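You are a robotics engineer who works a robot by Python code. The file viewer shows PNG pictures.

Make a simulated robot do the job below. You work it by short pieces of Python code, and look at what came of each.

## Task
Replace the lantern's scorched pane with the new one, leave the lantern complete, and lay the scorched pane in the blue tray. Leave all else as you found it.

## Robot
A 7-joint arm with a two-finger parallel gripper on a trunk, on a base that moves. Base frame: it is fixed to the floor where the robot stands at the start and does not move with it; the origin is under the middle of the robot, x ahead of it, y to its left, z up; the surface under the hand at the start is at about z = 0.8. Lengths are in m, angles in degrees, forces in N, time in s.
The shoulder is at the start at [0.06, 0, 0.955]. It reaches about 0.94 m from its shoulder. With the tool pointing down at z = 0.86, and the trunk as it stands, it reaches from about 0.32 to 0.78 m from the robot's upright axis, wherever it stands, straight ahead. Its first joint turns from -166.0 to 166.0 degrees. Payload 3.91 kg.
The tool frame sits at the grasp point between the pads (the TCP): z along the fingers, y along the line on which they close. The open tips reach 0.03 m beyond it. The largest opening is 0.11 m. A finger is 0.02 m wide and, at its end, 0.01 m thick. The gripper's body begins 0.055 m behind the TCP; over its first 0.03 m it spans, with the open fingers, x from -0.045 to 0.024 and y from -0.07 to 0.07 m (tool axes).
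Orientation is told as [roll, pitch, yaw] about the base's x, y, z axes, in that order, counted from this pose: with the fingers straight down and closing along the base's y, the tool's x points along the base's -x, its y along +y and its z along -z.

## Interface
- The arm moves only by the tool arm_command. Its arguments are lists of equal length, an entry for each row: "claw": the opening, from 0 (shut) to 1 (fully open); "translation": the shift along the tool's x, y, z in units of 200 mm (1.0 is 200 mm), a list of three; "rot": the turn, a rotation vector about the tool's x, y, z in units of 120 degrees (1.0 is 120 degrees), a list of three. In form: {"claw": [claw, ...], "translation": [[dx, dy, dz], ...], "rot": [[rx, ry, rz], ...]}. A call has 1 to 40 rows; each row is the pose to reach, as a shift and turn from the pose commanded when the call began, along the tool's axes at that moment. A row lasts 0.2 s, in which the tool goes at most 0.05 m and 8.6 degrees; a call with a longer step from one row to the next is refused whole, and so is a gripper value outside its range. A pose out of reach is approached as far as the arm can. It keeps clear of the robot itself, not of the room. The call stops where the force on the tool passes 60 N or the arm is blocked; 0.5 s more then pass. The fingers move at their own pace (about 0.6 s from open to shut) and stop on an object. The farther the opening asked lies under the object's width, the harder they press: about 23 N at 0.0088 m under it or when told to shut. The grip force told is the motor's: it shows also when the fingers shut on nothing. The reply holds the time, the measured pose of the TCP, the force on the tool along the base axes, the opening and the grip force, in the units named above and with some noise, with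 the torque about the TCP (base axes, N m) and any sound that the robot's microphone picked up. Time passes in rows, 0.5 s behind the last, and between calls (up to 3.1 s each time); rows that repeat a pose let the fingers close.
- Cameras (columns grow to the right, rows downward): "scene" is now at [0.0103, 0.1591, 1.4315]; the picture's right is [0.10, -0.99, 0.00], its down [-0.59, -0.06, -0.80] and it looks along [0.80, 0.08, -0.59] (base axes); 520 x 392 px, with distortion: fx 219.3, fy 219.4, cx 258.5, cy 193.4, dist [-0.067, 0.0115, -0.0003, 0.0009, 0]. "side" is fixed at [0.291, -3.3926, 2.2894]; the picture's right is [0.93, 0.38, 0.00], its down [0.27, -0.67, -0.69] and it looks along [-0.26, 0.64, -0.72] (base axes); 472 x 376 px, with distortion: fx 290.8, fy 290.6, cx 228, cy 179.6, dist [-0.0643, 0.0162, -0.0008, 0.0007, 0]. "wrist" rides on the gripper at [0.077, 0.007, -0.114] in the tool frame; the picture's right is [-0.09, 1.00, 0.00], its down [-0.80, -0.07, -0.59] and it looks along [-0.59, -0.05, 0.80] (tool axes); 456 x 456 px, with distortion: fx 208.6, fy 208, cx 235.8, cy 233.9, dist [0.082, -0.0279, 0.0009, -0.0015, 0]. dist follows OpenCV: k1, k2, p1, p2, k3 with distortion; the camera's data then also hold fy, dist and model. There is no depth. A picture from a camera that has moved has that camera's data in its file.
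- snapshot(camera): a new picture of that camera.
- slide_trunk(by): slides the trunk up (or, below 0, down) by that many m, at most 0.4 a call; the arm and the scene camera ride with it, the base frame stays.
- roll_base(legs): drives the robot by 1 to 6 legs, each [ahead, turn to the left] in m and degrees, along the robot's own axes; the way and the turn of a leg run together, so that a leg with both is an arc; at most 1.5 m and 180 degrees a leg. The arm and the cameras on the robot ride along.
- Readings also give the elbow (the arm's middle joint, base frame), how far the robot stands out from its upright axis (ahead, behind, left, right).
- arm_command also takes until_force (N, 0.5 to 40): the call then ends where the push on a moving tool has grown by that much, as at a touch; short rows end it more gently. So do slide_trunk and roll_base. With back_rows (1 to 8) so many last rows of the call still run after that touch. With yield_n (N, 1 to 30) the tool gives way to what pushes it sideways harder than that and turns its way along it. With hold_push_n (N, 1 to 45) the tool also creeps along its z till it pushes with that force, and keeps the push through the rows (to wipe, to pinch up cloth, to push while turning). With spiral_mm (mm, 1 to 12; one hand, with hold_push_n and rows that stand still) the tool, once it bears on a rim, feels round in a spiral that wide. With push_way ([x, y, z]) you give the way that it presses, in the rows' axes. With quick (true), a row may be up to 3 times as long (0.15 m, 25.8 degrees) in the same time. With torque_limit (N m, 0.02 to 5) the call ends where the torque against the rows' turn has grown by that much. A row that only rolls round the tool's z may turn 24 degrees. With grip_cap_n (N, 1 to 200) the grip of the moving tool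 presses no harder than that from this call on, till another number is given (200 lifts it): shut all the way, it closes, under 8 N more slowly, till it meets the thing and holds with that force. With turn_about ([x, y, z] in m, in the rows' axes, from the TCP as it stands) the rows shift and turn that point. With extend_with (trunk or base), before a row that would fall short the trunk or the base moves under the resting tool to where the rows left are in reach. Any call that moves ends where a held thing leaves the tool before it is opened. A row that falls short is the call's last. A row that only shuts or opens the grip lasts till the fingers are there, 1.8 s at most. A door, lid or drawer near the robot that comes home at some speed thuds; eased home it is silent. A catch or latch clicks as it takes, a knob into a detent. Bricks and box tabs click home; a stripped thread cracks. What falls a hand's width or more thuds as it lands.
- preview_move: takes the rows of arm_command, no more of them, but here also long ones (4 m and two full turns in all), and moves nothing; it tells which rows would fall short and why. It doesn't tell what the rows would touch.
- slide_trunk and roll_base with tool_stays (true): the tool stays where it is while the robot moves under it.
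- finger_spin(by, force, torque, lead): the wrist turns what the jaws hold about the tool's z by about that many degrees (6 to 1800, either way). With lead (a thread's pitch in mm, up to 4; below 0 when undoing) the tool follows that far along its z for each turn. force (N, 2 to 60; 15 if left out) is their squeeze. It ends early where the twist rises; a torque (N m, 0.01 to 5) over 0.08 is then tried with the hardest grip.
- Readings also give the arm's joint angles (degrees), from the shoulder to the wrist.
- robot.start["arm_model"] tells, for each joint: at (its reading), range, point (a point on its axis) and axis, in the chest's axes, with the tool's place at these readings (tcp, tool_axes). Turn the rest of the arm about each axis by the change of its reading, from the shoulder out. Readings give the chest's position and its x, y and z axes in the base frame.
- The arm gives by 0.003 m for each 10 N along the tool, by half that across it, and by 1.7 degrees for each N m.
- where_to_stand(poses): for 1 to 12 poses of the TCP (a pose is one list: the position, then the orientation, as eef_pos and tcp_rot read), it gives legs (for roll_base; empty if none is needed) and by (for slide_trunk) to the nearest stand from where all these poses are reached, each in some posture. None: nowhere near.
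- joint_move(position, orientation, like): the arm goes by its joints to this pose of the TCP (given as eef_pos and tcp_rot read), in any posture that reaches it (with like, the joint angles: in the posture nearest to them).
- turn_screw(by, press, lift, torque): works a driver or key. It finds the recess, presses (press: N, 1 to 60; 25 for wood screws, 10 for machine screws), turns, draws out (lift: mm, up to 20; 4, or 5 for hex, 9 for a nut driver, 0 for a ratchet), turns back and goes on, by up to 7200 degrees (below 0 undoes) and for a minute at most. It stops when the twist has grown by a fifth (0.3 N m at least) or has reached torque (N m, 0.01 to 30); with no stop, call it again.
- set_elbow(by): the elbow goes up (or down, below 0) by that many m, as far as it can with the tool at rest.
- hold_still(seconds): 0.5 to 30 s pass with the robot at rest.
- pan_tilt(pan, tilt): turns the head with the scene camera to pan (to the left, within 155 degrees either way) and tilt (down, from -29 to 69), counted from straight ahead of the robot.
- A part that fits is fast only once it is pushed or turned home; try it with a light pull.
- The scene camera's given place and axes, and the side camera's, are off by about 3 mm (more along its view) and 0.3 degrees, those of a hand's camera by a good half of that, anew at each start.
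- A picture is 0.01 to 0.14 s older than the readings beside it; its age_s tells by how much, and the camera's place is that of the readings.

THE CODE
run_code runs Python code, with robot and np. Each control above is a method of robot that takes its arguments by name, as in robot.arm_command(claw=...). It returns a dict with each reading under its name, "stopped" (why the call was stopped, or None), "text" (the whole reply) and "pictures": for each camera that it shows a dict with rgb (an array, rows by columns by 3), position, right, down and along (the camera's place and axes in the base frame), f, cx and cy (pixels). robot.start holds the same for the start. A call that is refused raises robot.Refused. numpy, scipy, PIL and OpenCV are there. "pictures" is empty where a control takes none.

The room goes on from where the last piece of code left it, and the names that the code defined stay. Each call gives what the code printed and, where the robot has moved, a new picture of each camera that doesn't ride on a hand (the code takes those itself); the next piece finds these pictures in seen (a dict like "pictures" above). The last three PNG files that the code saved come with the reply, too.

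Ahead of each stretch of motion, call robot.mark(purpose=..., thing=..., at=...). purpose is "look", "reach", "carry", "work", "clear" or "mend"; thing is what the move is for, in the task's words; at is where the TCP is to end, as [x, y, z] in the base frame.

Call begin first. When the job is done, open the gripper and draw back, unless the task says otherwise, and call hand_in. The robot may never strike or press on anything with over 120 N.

Request:
begin()

```text
The code runs in /workdir/runs/start0.
time_s: 0.0
eef_pos: [0.4083, 0.0537, 1.0852]
tcp_rot: [0.0, 0.0, 0.0]
contact_force: [0.1, -0.4, 0.6]
moment: [-0.05, 0.0, 0.02]
finger_gap: 0.11
finger_force: 0.0
joint angles: [-3.1, -5.2, 5.3, 109.0, 0.5, 76.2, 8.2]
elbow: [0.0628, 0.0051, 1.335]
trunk travel left (down, up): [-0.4, 0.21]
robot x, y, heading: [0.0001, 0.0026, -0.0]
stands out: [0.453, 0.25, 0.258, 0.258]
chest position: [0.0003, 0.0008, 0.954]
chest axes: [[1.0, 0.0, 0.0], [0.0, 1.0, -0.0001], [0.0, 0.0001, 1.0]]
head pan, tilt: [5.9, 36.5]
at 0 s; pictures: scene, side
```

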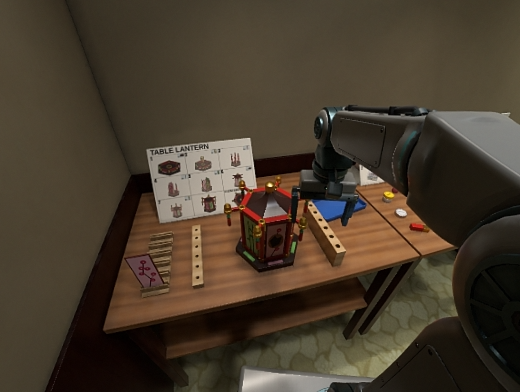

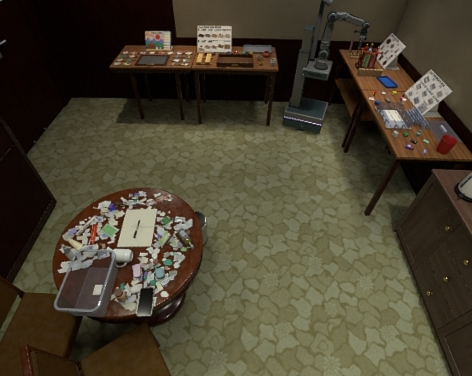

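```python
import numpy as np, cv2
from PIL import Image
print(robot.start.keys())
print(robot.start['arm_model'])
print(robot.start['text'])
for k,p in robot.start['pictures'].items():
    print(k,{a:b for a,b in p.items() if a!='rgb'})
def save(p,name,box=None,s=3):
    im=p['rgb'] if isinstance(p,dict) else p
    if box: im=im[box[1]:box[3],box[0]:box[2]]
    im=cv2.resize(np.ascontiguousarray(im),None,fx=s,fy=s,interpolation=cv2.INTER_CUBIC)
    Image.fromarray(im).save(name)
sc=robot.snapshot(camera='scene'); print(sc.keys(), sc['text'])
w=robot.snapshot(camera='wrist'); print(w['text'])
save(sc['pictures']['scene'],'a.png',(100,120,400,330),4)
save(w['pictures']['wrist'],'b.png',None,2)
```

```text
dict_keys(['stopped', 'text', 'time_s', 'eef_pos', 'tcp_rot', 'contact_force', 'moment', 'finger_gap', 'finger_force', 'joint angles', 'elbow', 'trunk travel left (down, up)', 'robot x, y, heading', 'stands out', 'chest position', 'chest axes', 'head pan, tilt', 'pictures', 'arm_model'])
{'at': [-3.07, -5.18, 5.29, 108.96, 0.49, 76.21, 8.21], 'range': [[-164.0, 164.0], [-84.0, 118.0], [-147.0, 147.0], [2.0, 147.0], [-164.0, 164.0], [-115.0, 115.0], [-172.0, 172.0]], 'point': [[0.06, -0.0001, -0.1599], [0.06, -0.0001, 0.0001], [0.0497, -0.0006, 0.1136], [0.063, 0.0035, 0.3819], [0.1795, 0.0207, 0.3919], [0.4083, 0.0537, 0.3351], [0.4083, 0.0537, 0.2651]], 'axis': [[0.0, 0.0001, -1.0], [-0.0535, 0.9986, 0.0001], [-0.0901, -0.0049, 0.9959], [-0.1449, 0.9894, -0.0082], [0.9612, 0.1388, -0.2385], [-0.1429, 0.9897, 0.0001], [-0.0001, 0.0001, -1.0]], 'slides': [False, False, False, False, False, False, False], 'tcp': [0.4082, 0.0537, 0.1301], 'tool_axes': [[-1.0, -0.0001, 0.0001], [-0.0001, 1.0, 0.0001], [-0.0001, 0.0001, -1.0]]}
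time_s: 0.0
eef_pos: [0.4083, 0.0537, 1.0852]
tcp_rot: [0.0, 0.0, 0.0]
contact_force: [0.1, -0.4, 0.6]
moment: [-0.05, 0.0, 0.02]
finger_gap: 0.11
finger_force: 0.0
joint angles: [-3.1, -5.2, 5.3, 109.0, 0.5, 76.2, 8.2]
elbow: [0.0628, 0.0051, 1.335]
trunk travel left (down, up): [-0.4, 0.21]
robot x, y, heading: [0.0001, 0.0026, -0.0]
stands out: [0.453, 0.25, 0.258, 0.258]
chest position: [0.0003, 0.0008, 0.954]
chest axes: [[1.0, 0.0, 0.0], [0.0, 1.0, -0.0001], [0.0, 0.0001, 1.0]]
head pan, tilt: [5.9, 36.5]
scene {'position': array([0.0103, 0.1591, 1.4315]), 'right': array([ 1.025e-01, -9.947e-01,  1.000e-04]), 'down': array([-0.5914, -0.061 , -0.804 ]), 'along': array([ 0.7998,  0.0824, -0.5946]), 'f': 219.3, 'cx': 258.5, 'cy': 193.4, 'fy': 219.4, 'dist': array([-0.067 ,  0.0115, -0.0003,  0.0009,  0.    ]), 'model': 'radial', 'age_s': 0.101}
wrist {'position': array([0.3315, 0.0595, 1.1979]), 'right': array([ 8.95e-02,  9.96e-01, -6.00e-04]), 'down': array([ 0.8006, -0.0716,  0.5949]), 'along': array([ 0.5925, -0.0538, -0.8038]), 'f': 208.6, 'cx': 235.8, 'cy': 233.9, 'fy': 208.0, 'dist': array([ 0.082 , -0.0279,  0.0009, -0.0015,  0.    ]), 'model': 'radial', 'age_s': 0.09}
side {'position': array([ 0.291 , -3.3926,  2.2894]), 'right': array([0.9261, 0.3773, 0.    ]), 'down': array([ 0.2727, -0.6693, -0.6911]), 'along': array([-0.2608,  0.64  , -0.7227]), 'f': 290.8, 'cx': 228.0, 'cy': 179.6, 'fy': 290.6, 'dist': array([-0.0643,  0.0162, -0.0008,  0.0007,  0.    ]), 'model': 'radial', 'age_s': 0.089}
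dict_keys(['stopped', 'text', 'taken', 'pictures']) taken
taken
at 0 s; pictures: a.png, b.png
```

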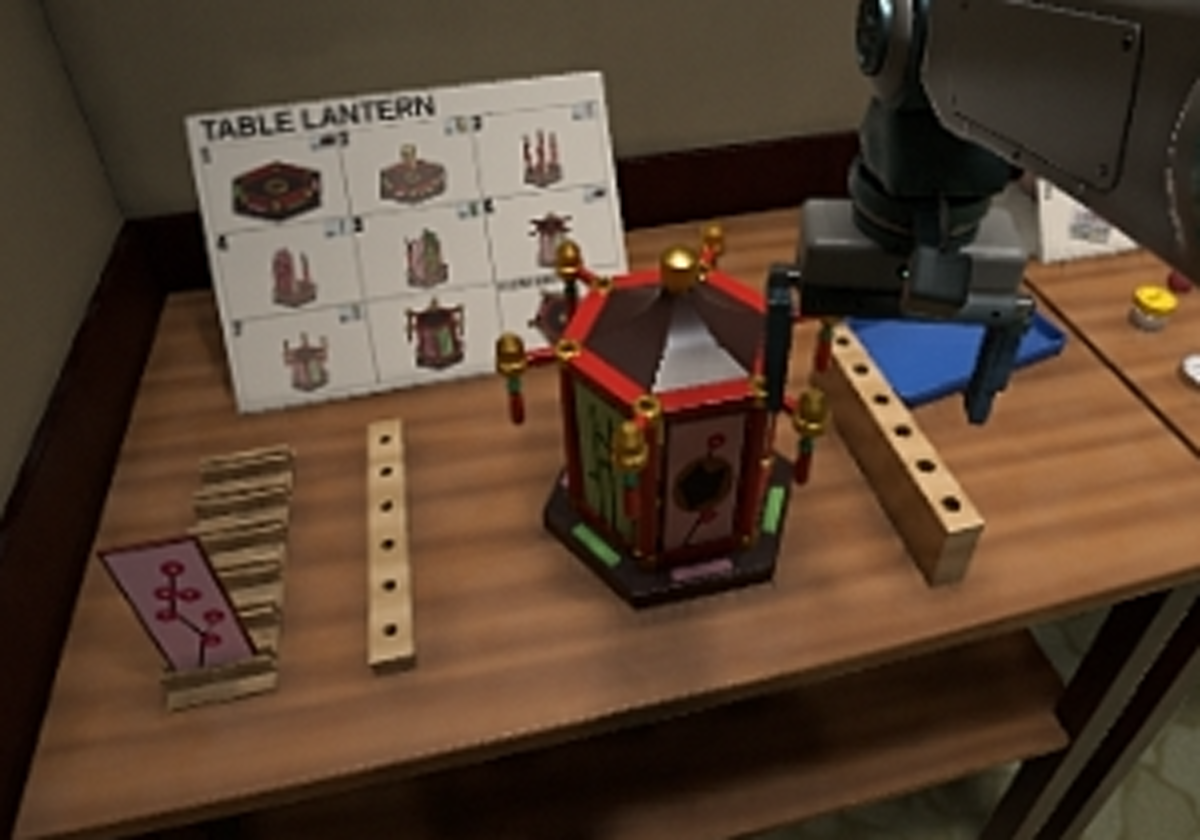

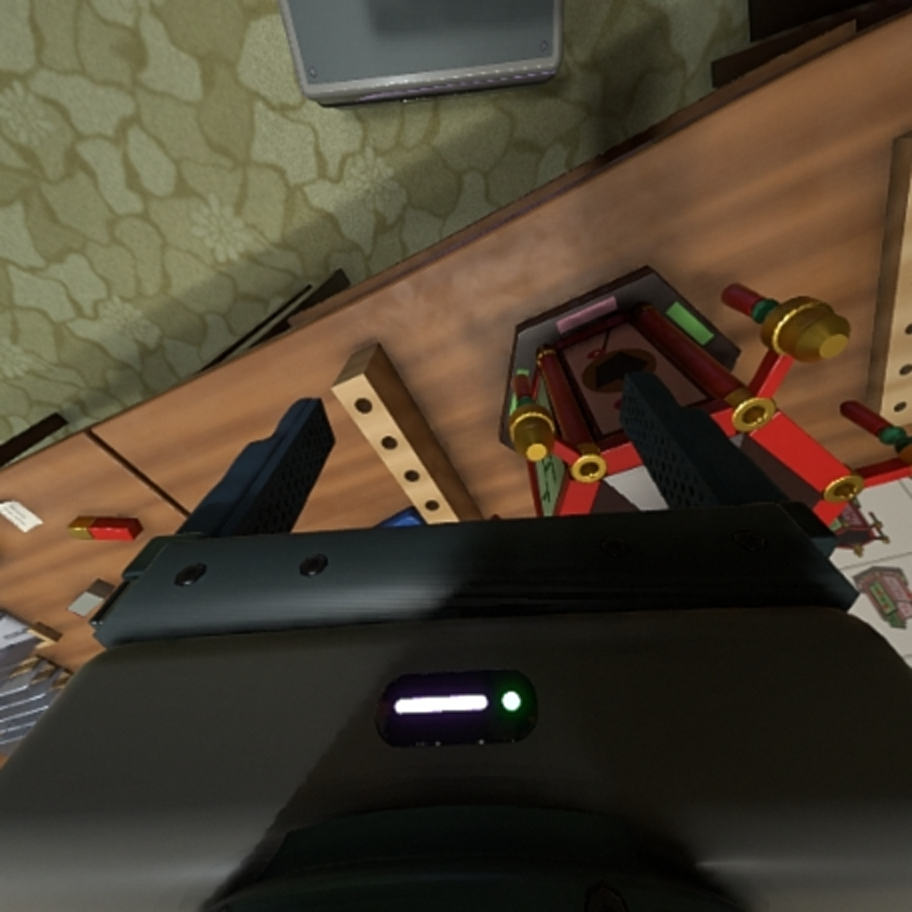

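```python
def snap(cam,n=1):
    ps=[robot.snapshot(camera=cam)['pictures'][cam] for i in range(n)]
    p=dict(ps[-1]); p['rgb']=np.clip(np.mean([q['rgb'].astype(float) for q in ps],0)+.5,0,255).astype(np.uint8)
    return p
def K(p): return np.array([[p['f'],0,p['cx']],[0,p.get('fy',p['f']),p['cy']],[0,0,1.]])
def Rc(p): return np.array([p['right'],p['down'],p['along']])
def proj(p,X):
    X=np.atleast_2d(np.array(X,float)); Y=(X-p['position'])@Rc(p).T
    uv,_=cv2.projectPoints(Y,np.zeros(3),np.zeros(3),K(p),np.array(p['dist'],float))
    return uv.reshape(-1,2)
def ray(p,uv):
    n=cv2.undistortPointsIter(np.array(uv,float).reshape(1,1,2),K(p),np.array(p['dist'],float),None,None,(3,100,1e-9)).ravel()
    d=np.array([n[0],n[1],1.])@Rc(p); return d/np.linalg.norm(d)
def onz(p,uv,z):
    d=ray(p,uv); return p['position']+d*(z-p['position'][2])/d[2]
def tri(obs):
    A=np.zeros((3,3));b=np.zeros(3)
    for p,uv in obs:
        d=ray(p,uv);M=np.eye(3)-np.outer(d,d);A+=M;b+=M@p['position']
    X=np.linalg.solve(A,b)
    return X,[np.round(proj(p,X)[0]-uv,1) for p,uv in obs]
def zoom(p,name,box,s=6,grid=10,pts=None,gain=1.0):
    im=p['rgb'][box[1]:box[3],box[0]:box[2]]
    im=cv2.resize(np.ascontiguousarray(im),None,fx=s,fy=s,interpolation=cv2.INTER_CUBIC)
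    if gain!=1: im=(255*(im/255.)**(1/gain)).astype(np.uint8)
    im=np.ascontiguousarray(im)
    if grid:
        for u in range((box[0]//grid+1)*grid,box[2],grid):
            x=int((u-box[0]+.5)*s); cv2.line(im,(x,0),(x,8),(255,255,0),1); cv2.putText(im,str(u),(x-12,20),0,.35,(255,255,0),1)
        for v in range((box[1]//grid+1)*grid,box[3],grid):
            y=int((v-box[1]+.5)*s); cv2.line(im,(0,y),(8,y),(255,255,0),1); cv2.putText(im,str(v),(10,y+4),0,.35,(255,255,0),1)
    if pts is not None:
        for u,v in proj(p,pts):
            cv2.drawMarker(im,(int((u-box[0]+.5)*s),int((v-box[1]+.5)*s)),(0,255,255),cv2.MARKER_CROSS,9,1)
    Image.fromarray(im).save(name)
S0=snap('scene',8); W0=snap('wrist',8); D0=snap('side',8)
zoom(S0,'a.png',(140,130,265,230),9,gain=1.2)
zoom(S0,'b.png',(215,170,315,280),9,gain=1.4)
zoom(W0,'c.png',(230,110,456,290),5,gain=1.4)
```

```text
at 0 s; pictures: a.png, b.png, c.png
```

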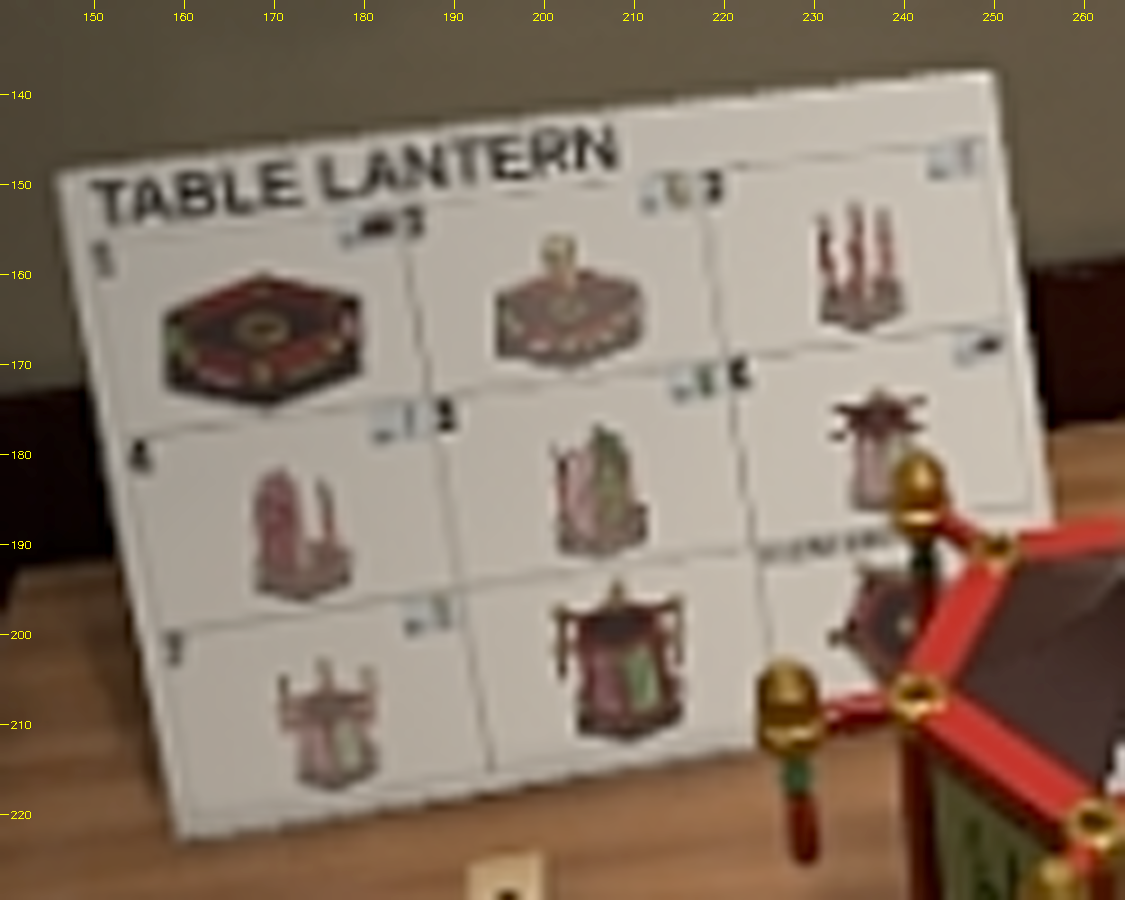

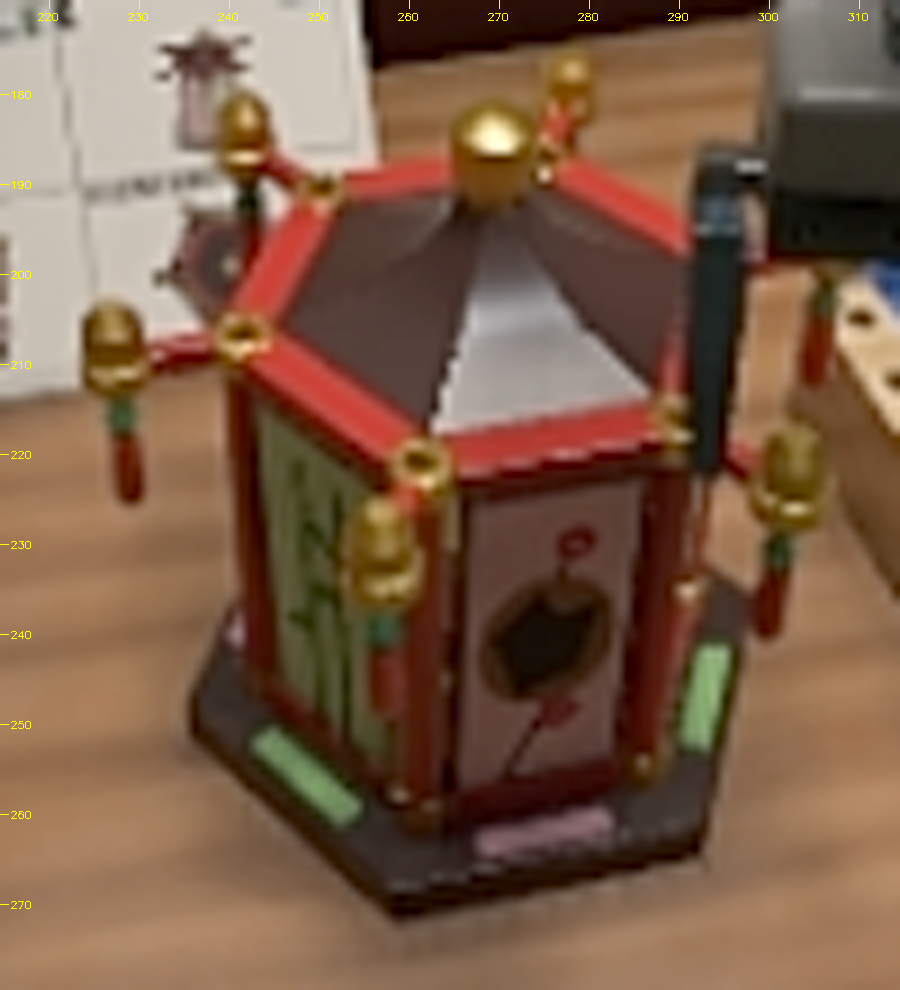

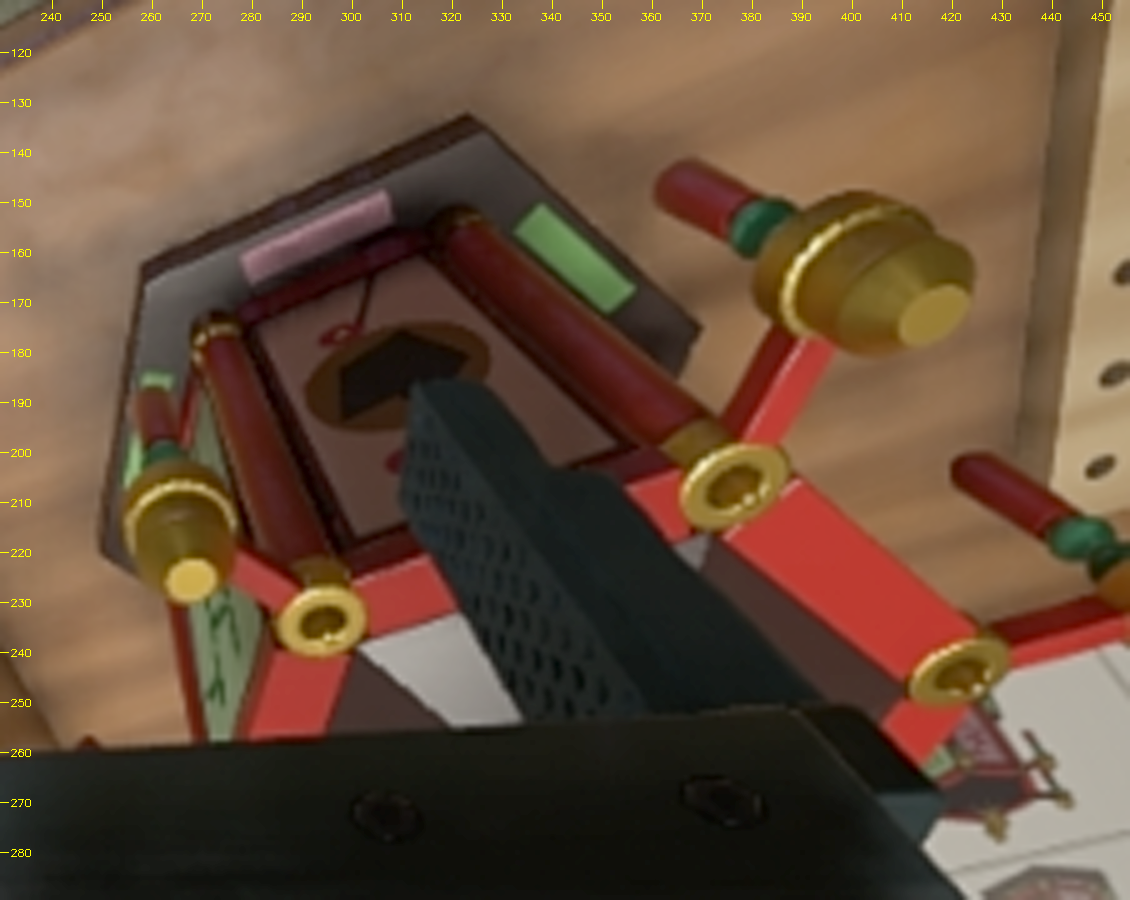

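```python
np.set_printoptions(precision=4,suppress=True)
for n,a,b in [('A',(261.5,220.7),(376.3,206.5)),('B',(289.5,215.5),(293.8,233.3)),('C',(241.5,206.7),(421.3,243.8)),
 ('tasA top',(257,226.5),(416.3,172)),('tasB top',(302.7,218.5),(267.7,225)),('tasA bot',(257.5,247.5),(366,147)),('tasB bot',(299.8,239),(260,189)),('tasC bot',(229,224.3),(424,203.5)),
 ('base A top',(258.5,268.3),(323.5,136)),('base A bot',(258.7,271.7),(323,132.3)),('base B top',(292.8,261),(258.5,166)),('base B bot',(292.5,264.5),(258,162.5)),
 ('pink l',(267.5,263.3),(307.5,151)),('pink r',(282.5,260.5),(279,163.5))]:
    print(n,*tri([(S0,a),(W0,b)]))
zoom(S0,'a.png',(295,185,375,275),10,gain=1.2)
zoom(W0,'b.png',(150,160,260,280),8,gain=1.2)
zoom(S0,'c.png',(115,215,215,305),10,gain=1.2)
```

```text
A [0.4547 0.1956 1.004 ] [array([0.3, 0.8]), array([1.5, 2. ])]
B [0.4848 0.1162 1.0023] [array([0.7, 1.2]), array([2.2, 2.6])]
C [0.5128 0.2625 1.0011] [array([0.1, 0.7]), array([1. , 1.7])]
tasA top [0.4117 0.2035 1.0237] [array([0.3, 0.8]), array([1.8, 2. ])]
tasB top [0.4535 0.0828 1.0244] [array([0.7, 0.8]), array([2.1, 1.8])]
tasA bot [0.4116 0.2025 0.9418] [array([0.3, 0.4]), array([1. , 0.9])]
tasB bot [0.4475 0.0822 0.9503] [array([0.7, 0.5]), array([1.8, 1. ])]
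tasC bot [0.4984 0.3032 0.9361] [array([0.2, 0.8]), array([1.1, 1.5])]
base A top [0.4255 0.1991 0.8203] [array([0.9, 0.9]), array([2. , 1.3])]
base A bot [0.421  0.1993 0.8104] [array([0.5, 0.5]), array([1.1, 0.7])]
base B top [0.4595 0.0904 0.8297] [array([0.7, 0.4]), array([1.4, 0.6])]
base B bot [0.4586 0.0903 0.8125] [array([0.5, 0.3]), array([1. , 0.4])]
pink l [0.4434 0.1726 0.8278] [array([0.5, 0.5]), array([1.2, 0.8])]
pink r [0.458  0.1249 0.8303] [array([0.4, 0.3]), array([0.8, 0.5])]
at 0 s; pictures: a.png, b.png, c.png
```

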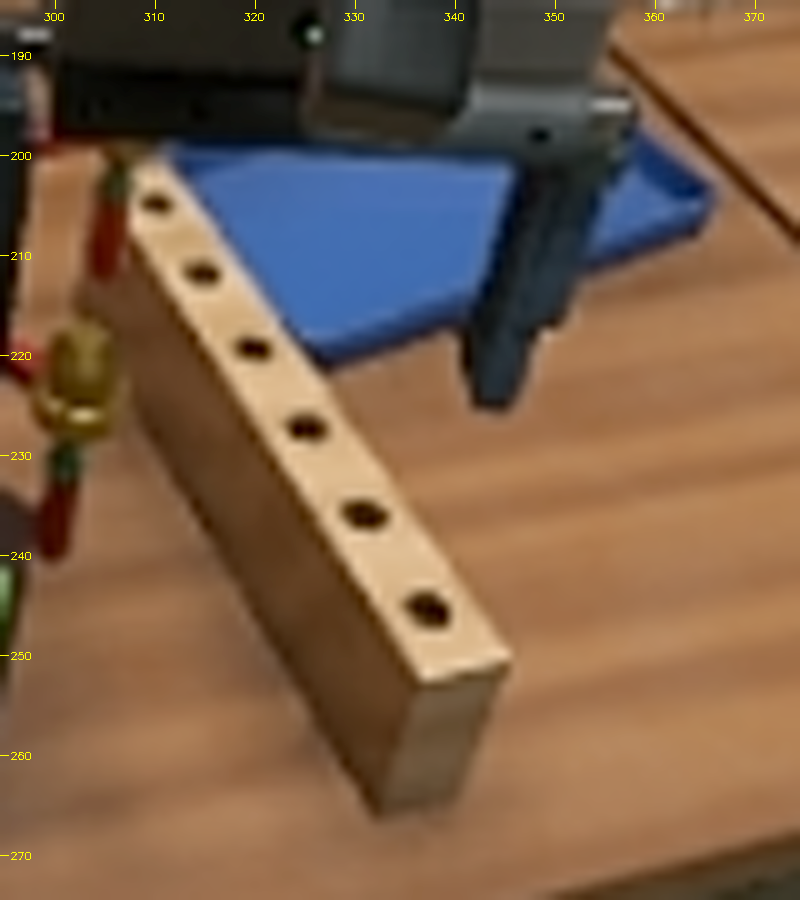

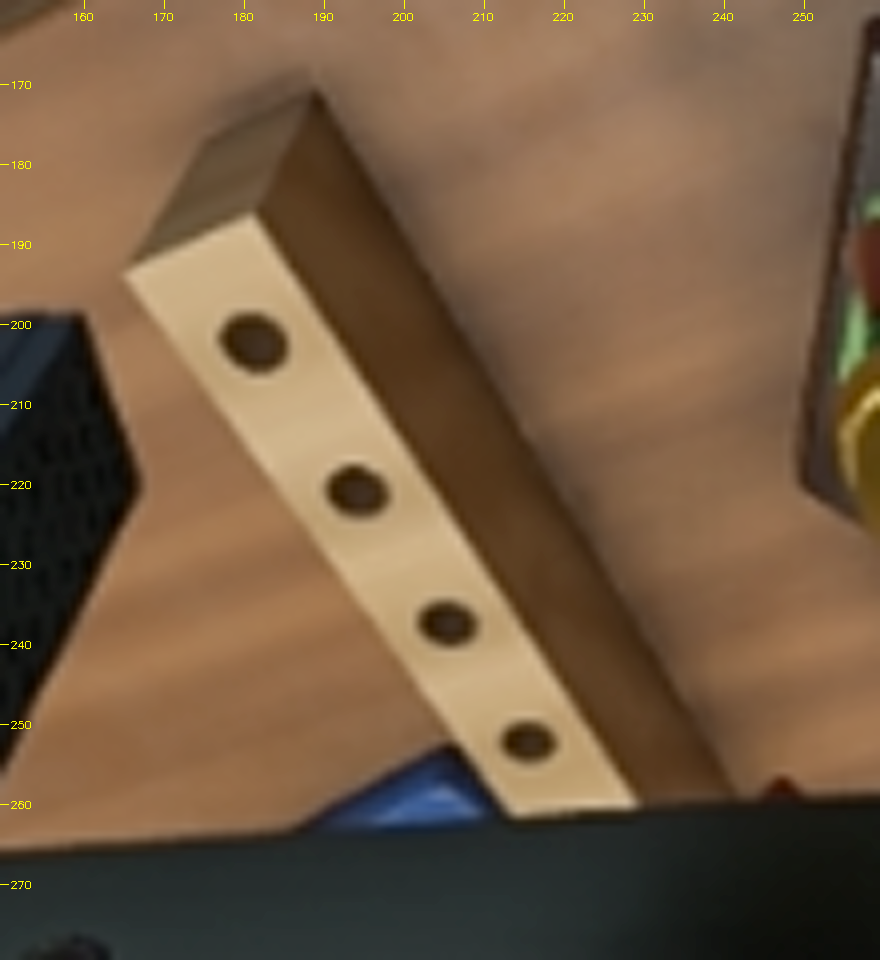

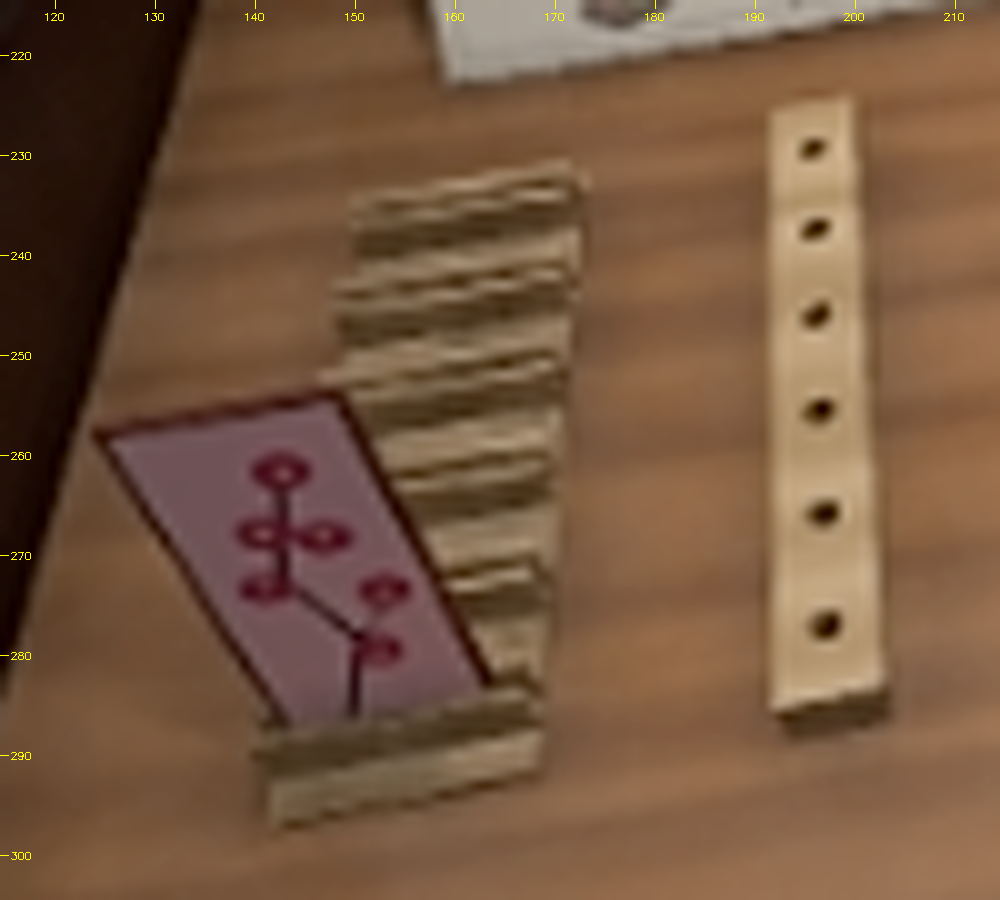

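```python
for n,a,b in [('h1',(337.3,245.3),(181.3,202.3)),('h2',(331,235.8),(194.2,221)),('h3',(325.2,227.1),(205.4,237.4)),('h4',(319.8,219.2),(215.6,252.2)),
 ('rack fl top',(336.5,252.7),(181.3,186)),('rack fr top',(345.7,250.5),(165,193.7)),('rack fl bot',(332.5,266.2),(189.3,170.7)),('rack fr bot',(340.3,264.3),(175,177))]:
    print(n,*tri([(S0,a),(W0,b)]))
zt=0.805
for n,a in [('h5',(314.8,211.7)),('h6',(310.2,204.7))]: print(n,onz(S0,a,0.868))
for n,a in [('p1',(197.2,277)),('p6',(195.8,229.3))]: print(n,onz(S0,a,0.825))
for n,a in [('tray r',(365.8,204)),('tray f',(326,221)),('tray bl',(311,199))]: print(n,onz(S0,a,0.82))
for n,a in [('pane rack fl',(142,297.5)),('fr',(168.8,291.3)),('table fl',(104,332)),('table fr',(418,258)),('table bl',(142,194)),('sheet bl',(159.3,222.7)),('sheet br',(222,212.5))]: print(n,onz(S0,a,zt))
for z in (0.93,0.95,0.97): print(z,onz(S0,(123.8,257.5),z),onz(S0,(149,253.3),z))
print(onz(S0,(142,287),0.825),onz(S0,(164,283.2),0.825))
for n,a in [('A',(261.5,220.7)),('B',(289.5,215.5)),('C',(241.5,206.7)),('D',(250.3,190.3)),('E',(275,187.5))]: print(n,onz(S0,a,1.003))
zoom(D0,'a.png',(330,20,472,170),7,gain=1.3)
zoom(S0,'b.png',(0,0,520,392),2,grid=50,gain=1.5)
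```

```text
h1 [ 0.4823 -0.041   0.8974] [array([ 0.2, -0. ]), array([ 0.5, -0. ])]
h2 [ 0.5161 -0.0261  0.9027] [array([0.4, 0. ]), array([ 0.7, -0. ])]
h3 [ 0.5483 -0.0115  0.9082] [array([0.6, 0.1]), array([1.1, 0.1])]
h4 [0.5857 0.0014 0.9072] [array([0.7, 0.3]), array([1.3, 0.4])]
rack fl top [ 0.4576 -0.0357  0.8915] [array([ 0.3, -0. ]), array([ 0.6, -0. ])]
rack fr top [ 0.4678 -0.0647  0.8926] [array([ 0.1, -0. ]), array([ 0.1, -0. ])]
rack fl bot [ 0.4589 -0.0372  0.8209] [array([-0.1, -0. ]), array([-0.1,  0. ])]
rack fr bot [ 0.4682 -0.065   0.8216] [array([ 0.2, -0. ]), array([ 0.4, -0. ])]
h5 [0.6714 0.0066 0.868 ]
h6 [0.7132 0.0209 0.868 ]
p1 [0.373  0.3877 0.825 ]
p6 [0.5713 0.4586 0.825 ]
tray r [ 0.8027 -0.2407  0.82  ]
tray f [ 0.6746 -0.0459  0.82  ]
tray bl [0.8147 0.002  0.82  ]
pane rack fl [0.2968 0.539  0.805 ]
fr [0.3265 0.4664 0.805 ]
table fl [0.1906 0.5934 0.805 ]
table fr [ 0.5289 -0.3535  0.805 ]
table bl [0.7896 0.8114 0.805 ]
sheet bl [0.6089 0.6322 0.805 ]
sheet br [0.6992 0.3882 0.805 ]
0.93 [0.3434 0.5756 0.93  ] [0.3667 0.5103 0.93  ]
0.95 [0.3301 0.559  0.95  ] [0.3524 0.4963 0.95  ]
0.97 [0.3169 0.5423 0.97  ] [0.3382 0.4823 0.97  ]
[0.3189 0.5436 0.825 ] [0.3398 0.4822 0.825 ]
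A [0.459  0.1968 1.003 ]
B [0.4888 0.1181 1.003 ]
C [0.5138 0.2629 1.003 ]
D [0.6012 0.2476 1.003 ]
E [0.6261 0.166  1.003 ]
at 0 s; pictures: a.png, b.png
```

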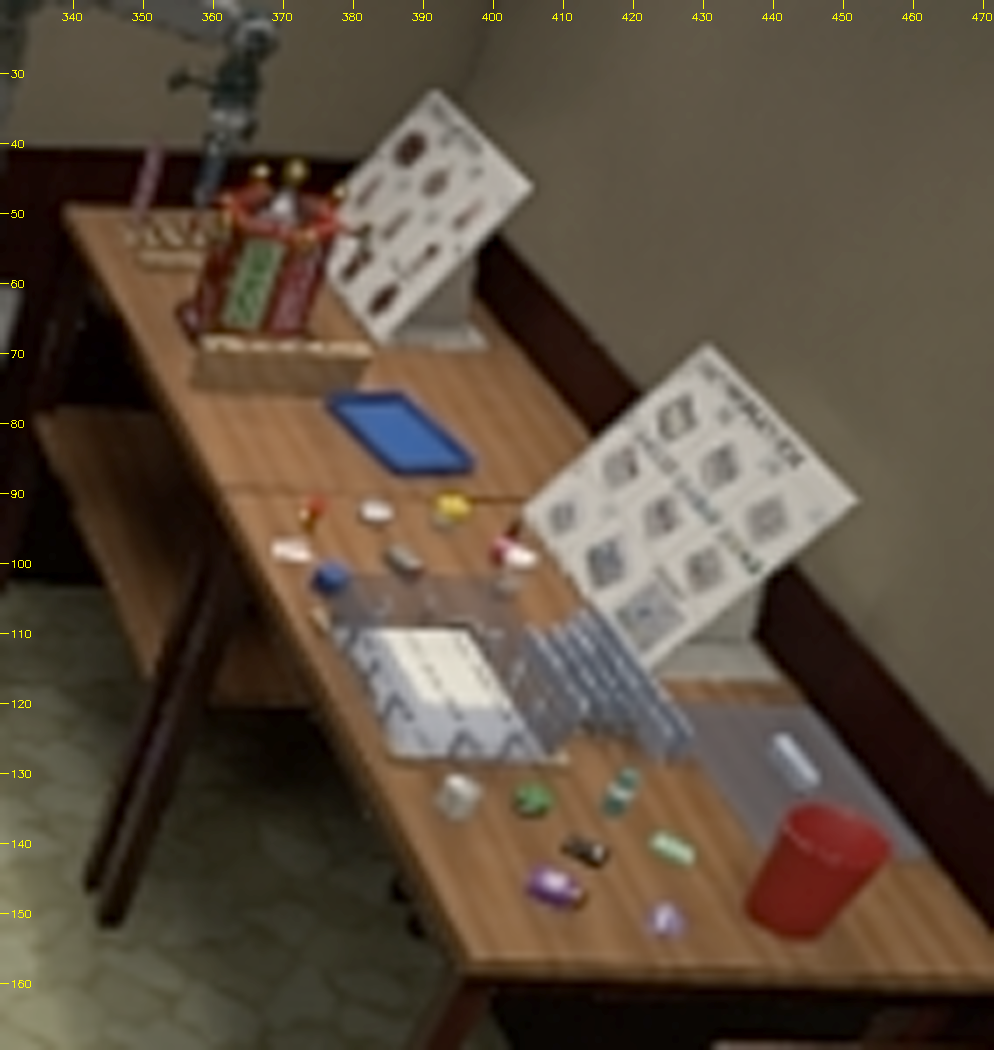

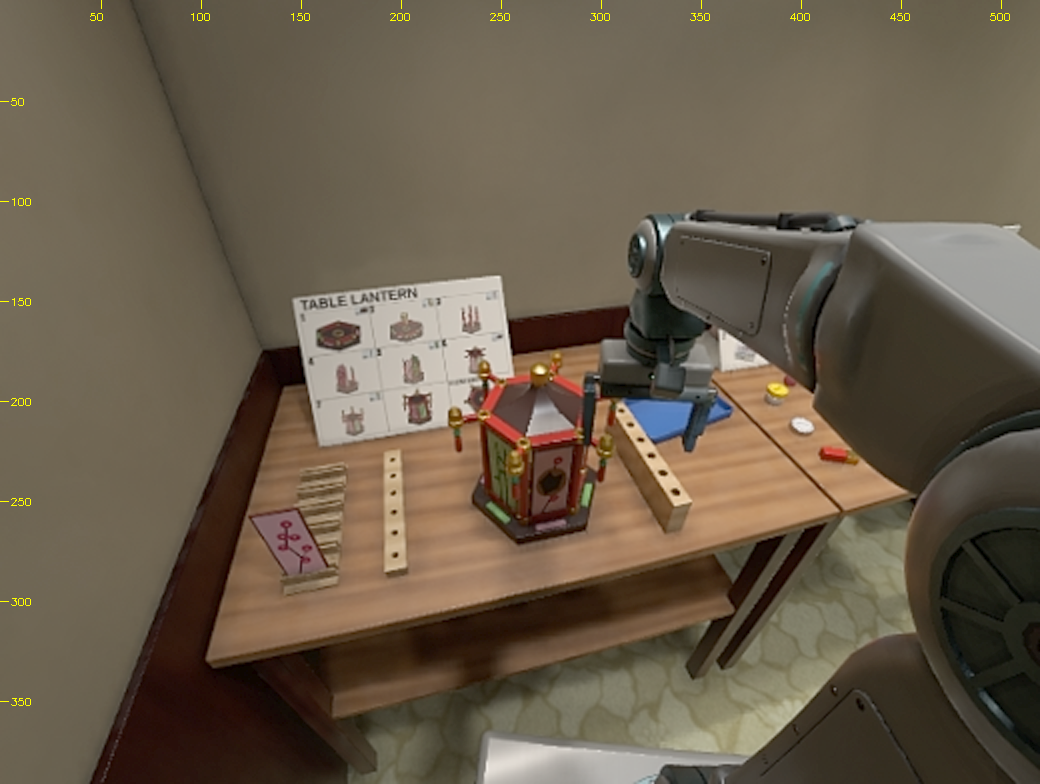

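```python
from scipy.spatial.transform import Rotation as Rot, Slerp
from scipy.interpolate import CubicSpline, PchipInterpolator
R0=np.diag([-1.,1,-1])
def Rrpy(rpy): return Rot.from_euler('xyz',rpy,degrees=True).as_matrix()@R0
def rpy(R): return Rot.from_matrix(R@R0.T).as_euler('xyz',degrees=True)
def Ryaw(y): return Rrpy([0,0,y])
st=dict(p=np.array(robot.start['eef_pos']),R=Rrpy(robot.start['tcp_rot']),c=1.0,last=robot.start)
def show(r):
    print({k:r.get(k) for k in ['stopped','time_s','eef_pos','tcp_rot','contact_force','moment','finger_gap','finger_force','joint angles','elbow']})
    ex=[l for l in r['text'].split('\n') if not any(l.startswith(k) for k in ['time_s','eef_pos','tcp_rot','contact_force','moment','finger_gap','finger_force','joint angles','elbow','trunk travel','robot x','stands out','chest','head pan'])]
    if ex: print(ex)
def rows(poses):
    p0,Rm=st['p'],st['R']
    return dict(claw=[float(np.clip(c,0,1)) for _,_,c in poses],
      translation=[(Rm.T@(np.array(p)-p0)/0.2).tolist() for p,_,_ in poses],
      rot=[(Rot.from_matrix(Rm.T@R).as_rotvec(degrees=True)/120).tolist() for _,R,_ in poses])
def path(wps,v=0.15,w=35,rad=0.03,nmin=2,hold=0):
    # waypoints (p,R,c) from the commanded pose; corners rounded, eased in and out
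    P=[st['p']]+[np.array(x[0],float) for x in wps]; Rs=[st['R']]+[x[1] for x in wps]; C=[st['c']]+[x[2] for x in wps]
    T=[0]
    for i in range(1,len(P)):
        T.append(T[-1]+max(np.linalg.norm(P[i]-P[i-1])/v,np.degrees(Rot.from_matrix(Rs[i-1].T@Rs[i]).magnitude())/w,1e-3))
    T=np.array(T); P=np.array(P); sl=Slerp(T,Rot.from_matrix(Rs)); tot=T[-1]
    ta=min(0.6,tot); n=max(nmin,int(np.ceil((tot+ta)/0.2))); dur=tot+ta
    def s(t):
        if t<ta: return t*t/(2*ta)
        if t>dur-ta: return tot-(dur-t)**2/(2*ta)
        return t-ta/2
    out=[]
    for k in range(1,n+1):
        u=min(max(s(dur*k/n),0),tot); h=min(rad/v,u,tot-u)
        us=np.clip(u+np.linspace(-h,h,21),0,tot)
        p=np.array([np.interp(us,T,P[:,j]).mean() for j in range(3)])
        out.append((p,sl(us).mean().as_matrix(),np.interp(u,T,C)))
    return out+[out[-1]]*hold
def run(poses,quiet=False,**kw):
    r=robot.arm_command(**rows(poses),**kw)
    st['last']=r
    if r['stopped'] or any(k in kw for k in('yield_n','hold_push_n')):
        st['p']=np.array(r['eef_pos']); st['R']=Rrpy(r['tcp_rot']); st['c']=poses[-1][2]
    else: st['p'],st['R'],st['c']=np.array(poses[-1][0]),poses[-1][1],poses[-1][2]
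    if not quiet: show(r)
    return r
def prev(poses): print(len(poses),robot.preview_move(**rows(poses))['text'])
views={}
def wsnap(name,n=6):
    p=snap('wrist',n); r=st['last']; p['tp']=np.array(r['eef_pos']); p['tR']=Rrpy(r['tcp_rot']); p['gap']=r['finger_gap']; views[name]=p; return p
W0['tp']=np.array(robot.start['eef_pos']); W0['tR']=Ryaw(0); views['W0']=W0
d=ray(S0,(269.3,181)); print('knob top',S0['position']+d*(0.543-S0['position'][0])/d[0])
ps=path([((0.44,0.085,1.14),Ryaw(6),0.85),((0.543,0.182,1.165),Ryaw(20),0.5)],v=0.15)
prev(ps)
robot.mark(purpose='reach',thing='lantern roof',at=[0.543,0.182,1.055])
r=run(ps)
W1=wsnap('W1'); S1=snap('scene',6)
zoom(W1,'a.png',(0,0,456,300),3,grid=20,gain=1.2)
```

```text
knob top [0.543  0.1825 1.0825]
11 every row is in reach
{'stopped': None, 'time_s': 3.0, 'eef_pos': [0.5429, 0.1806, 1.1651], 'tcp_rot': [-0.2, -0.2, 19.7], 'contact_force': [-0.2, 0.3, 1.1], 'moment': [0.02, -0.01, -0.01], 'finger_gap': 0.0545, 'finger_force': 0.1, 'joint angles': [-12.6, 21.3, 12.4, 63.1, -4.6, 95.9, 3.9], 'elbow': [0.2257, 0.0497, 1.2957]}
["joints allow a turn about the tool's z of: [180.0, -190.0]"]
at 3 s; pictures: scene, side, a.png
```

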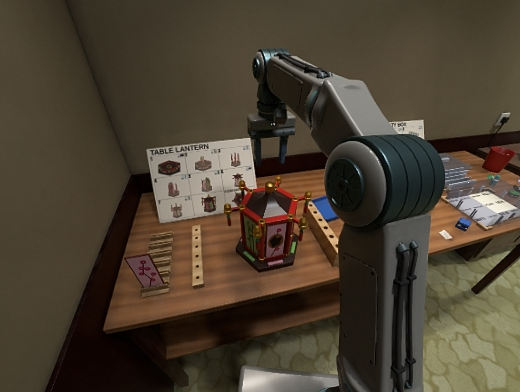

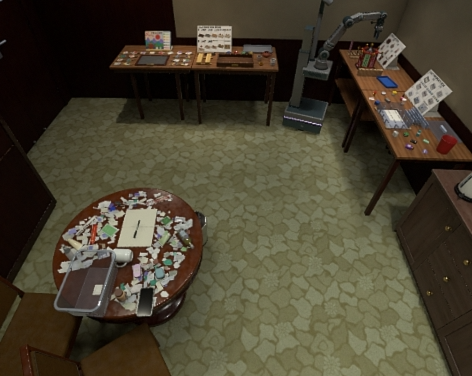

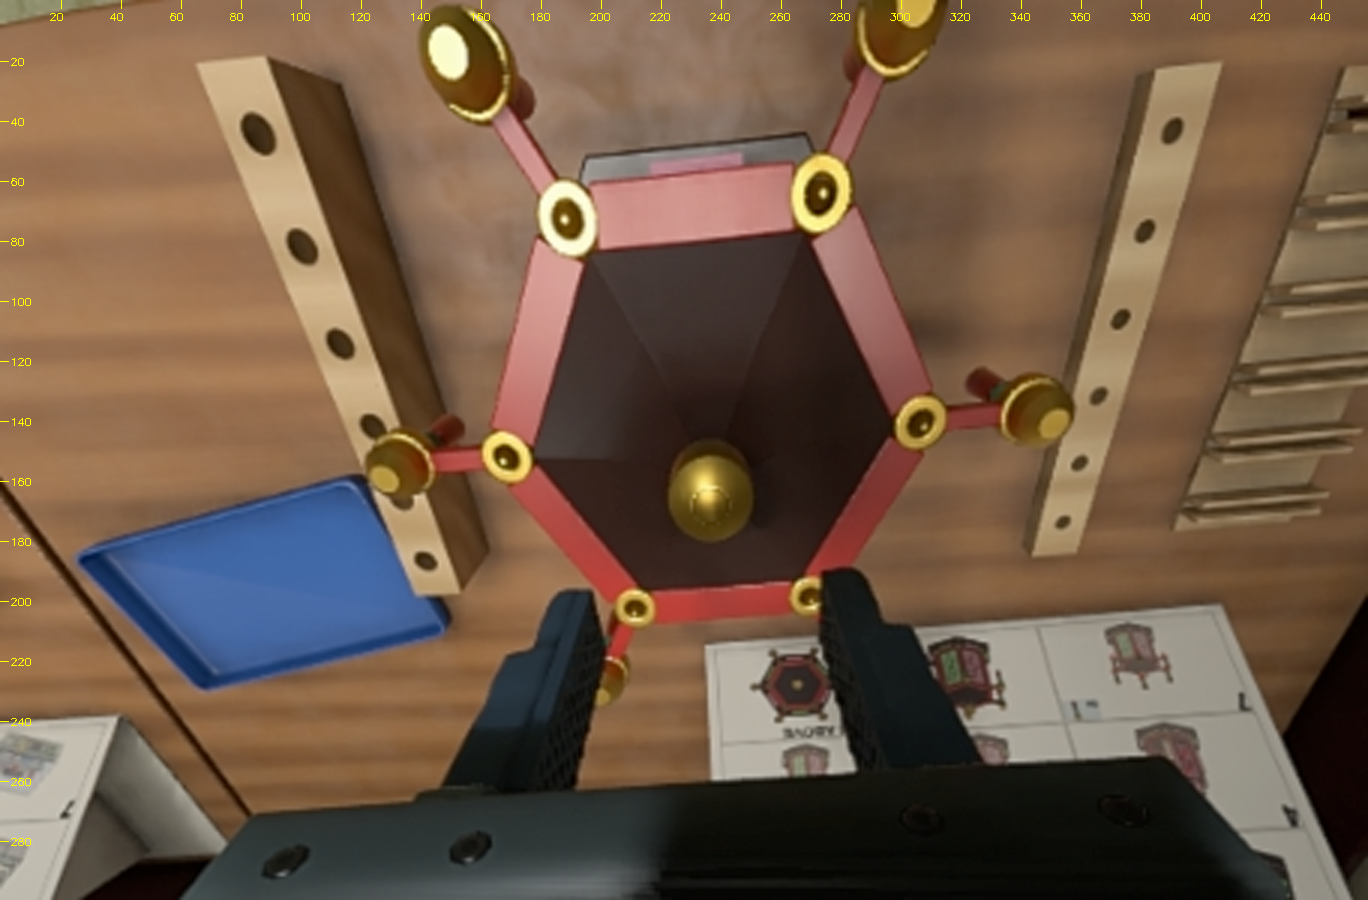

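```python
zoom(W1,'a.png',(130,0,370,120),6,grid=10,gain=1.1)
zoom(W1,'b.png',(115,115,370,245),6,grid=10,gain=1.1)
zoom(W1,'c.png',(15,10,175,240),5,grid=10,gain=1.1)
```

```text
at 3 s; pictures: a.png, b.png, c.png
```

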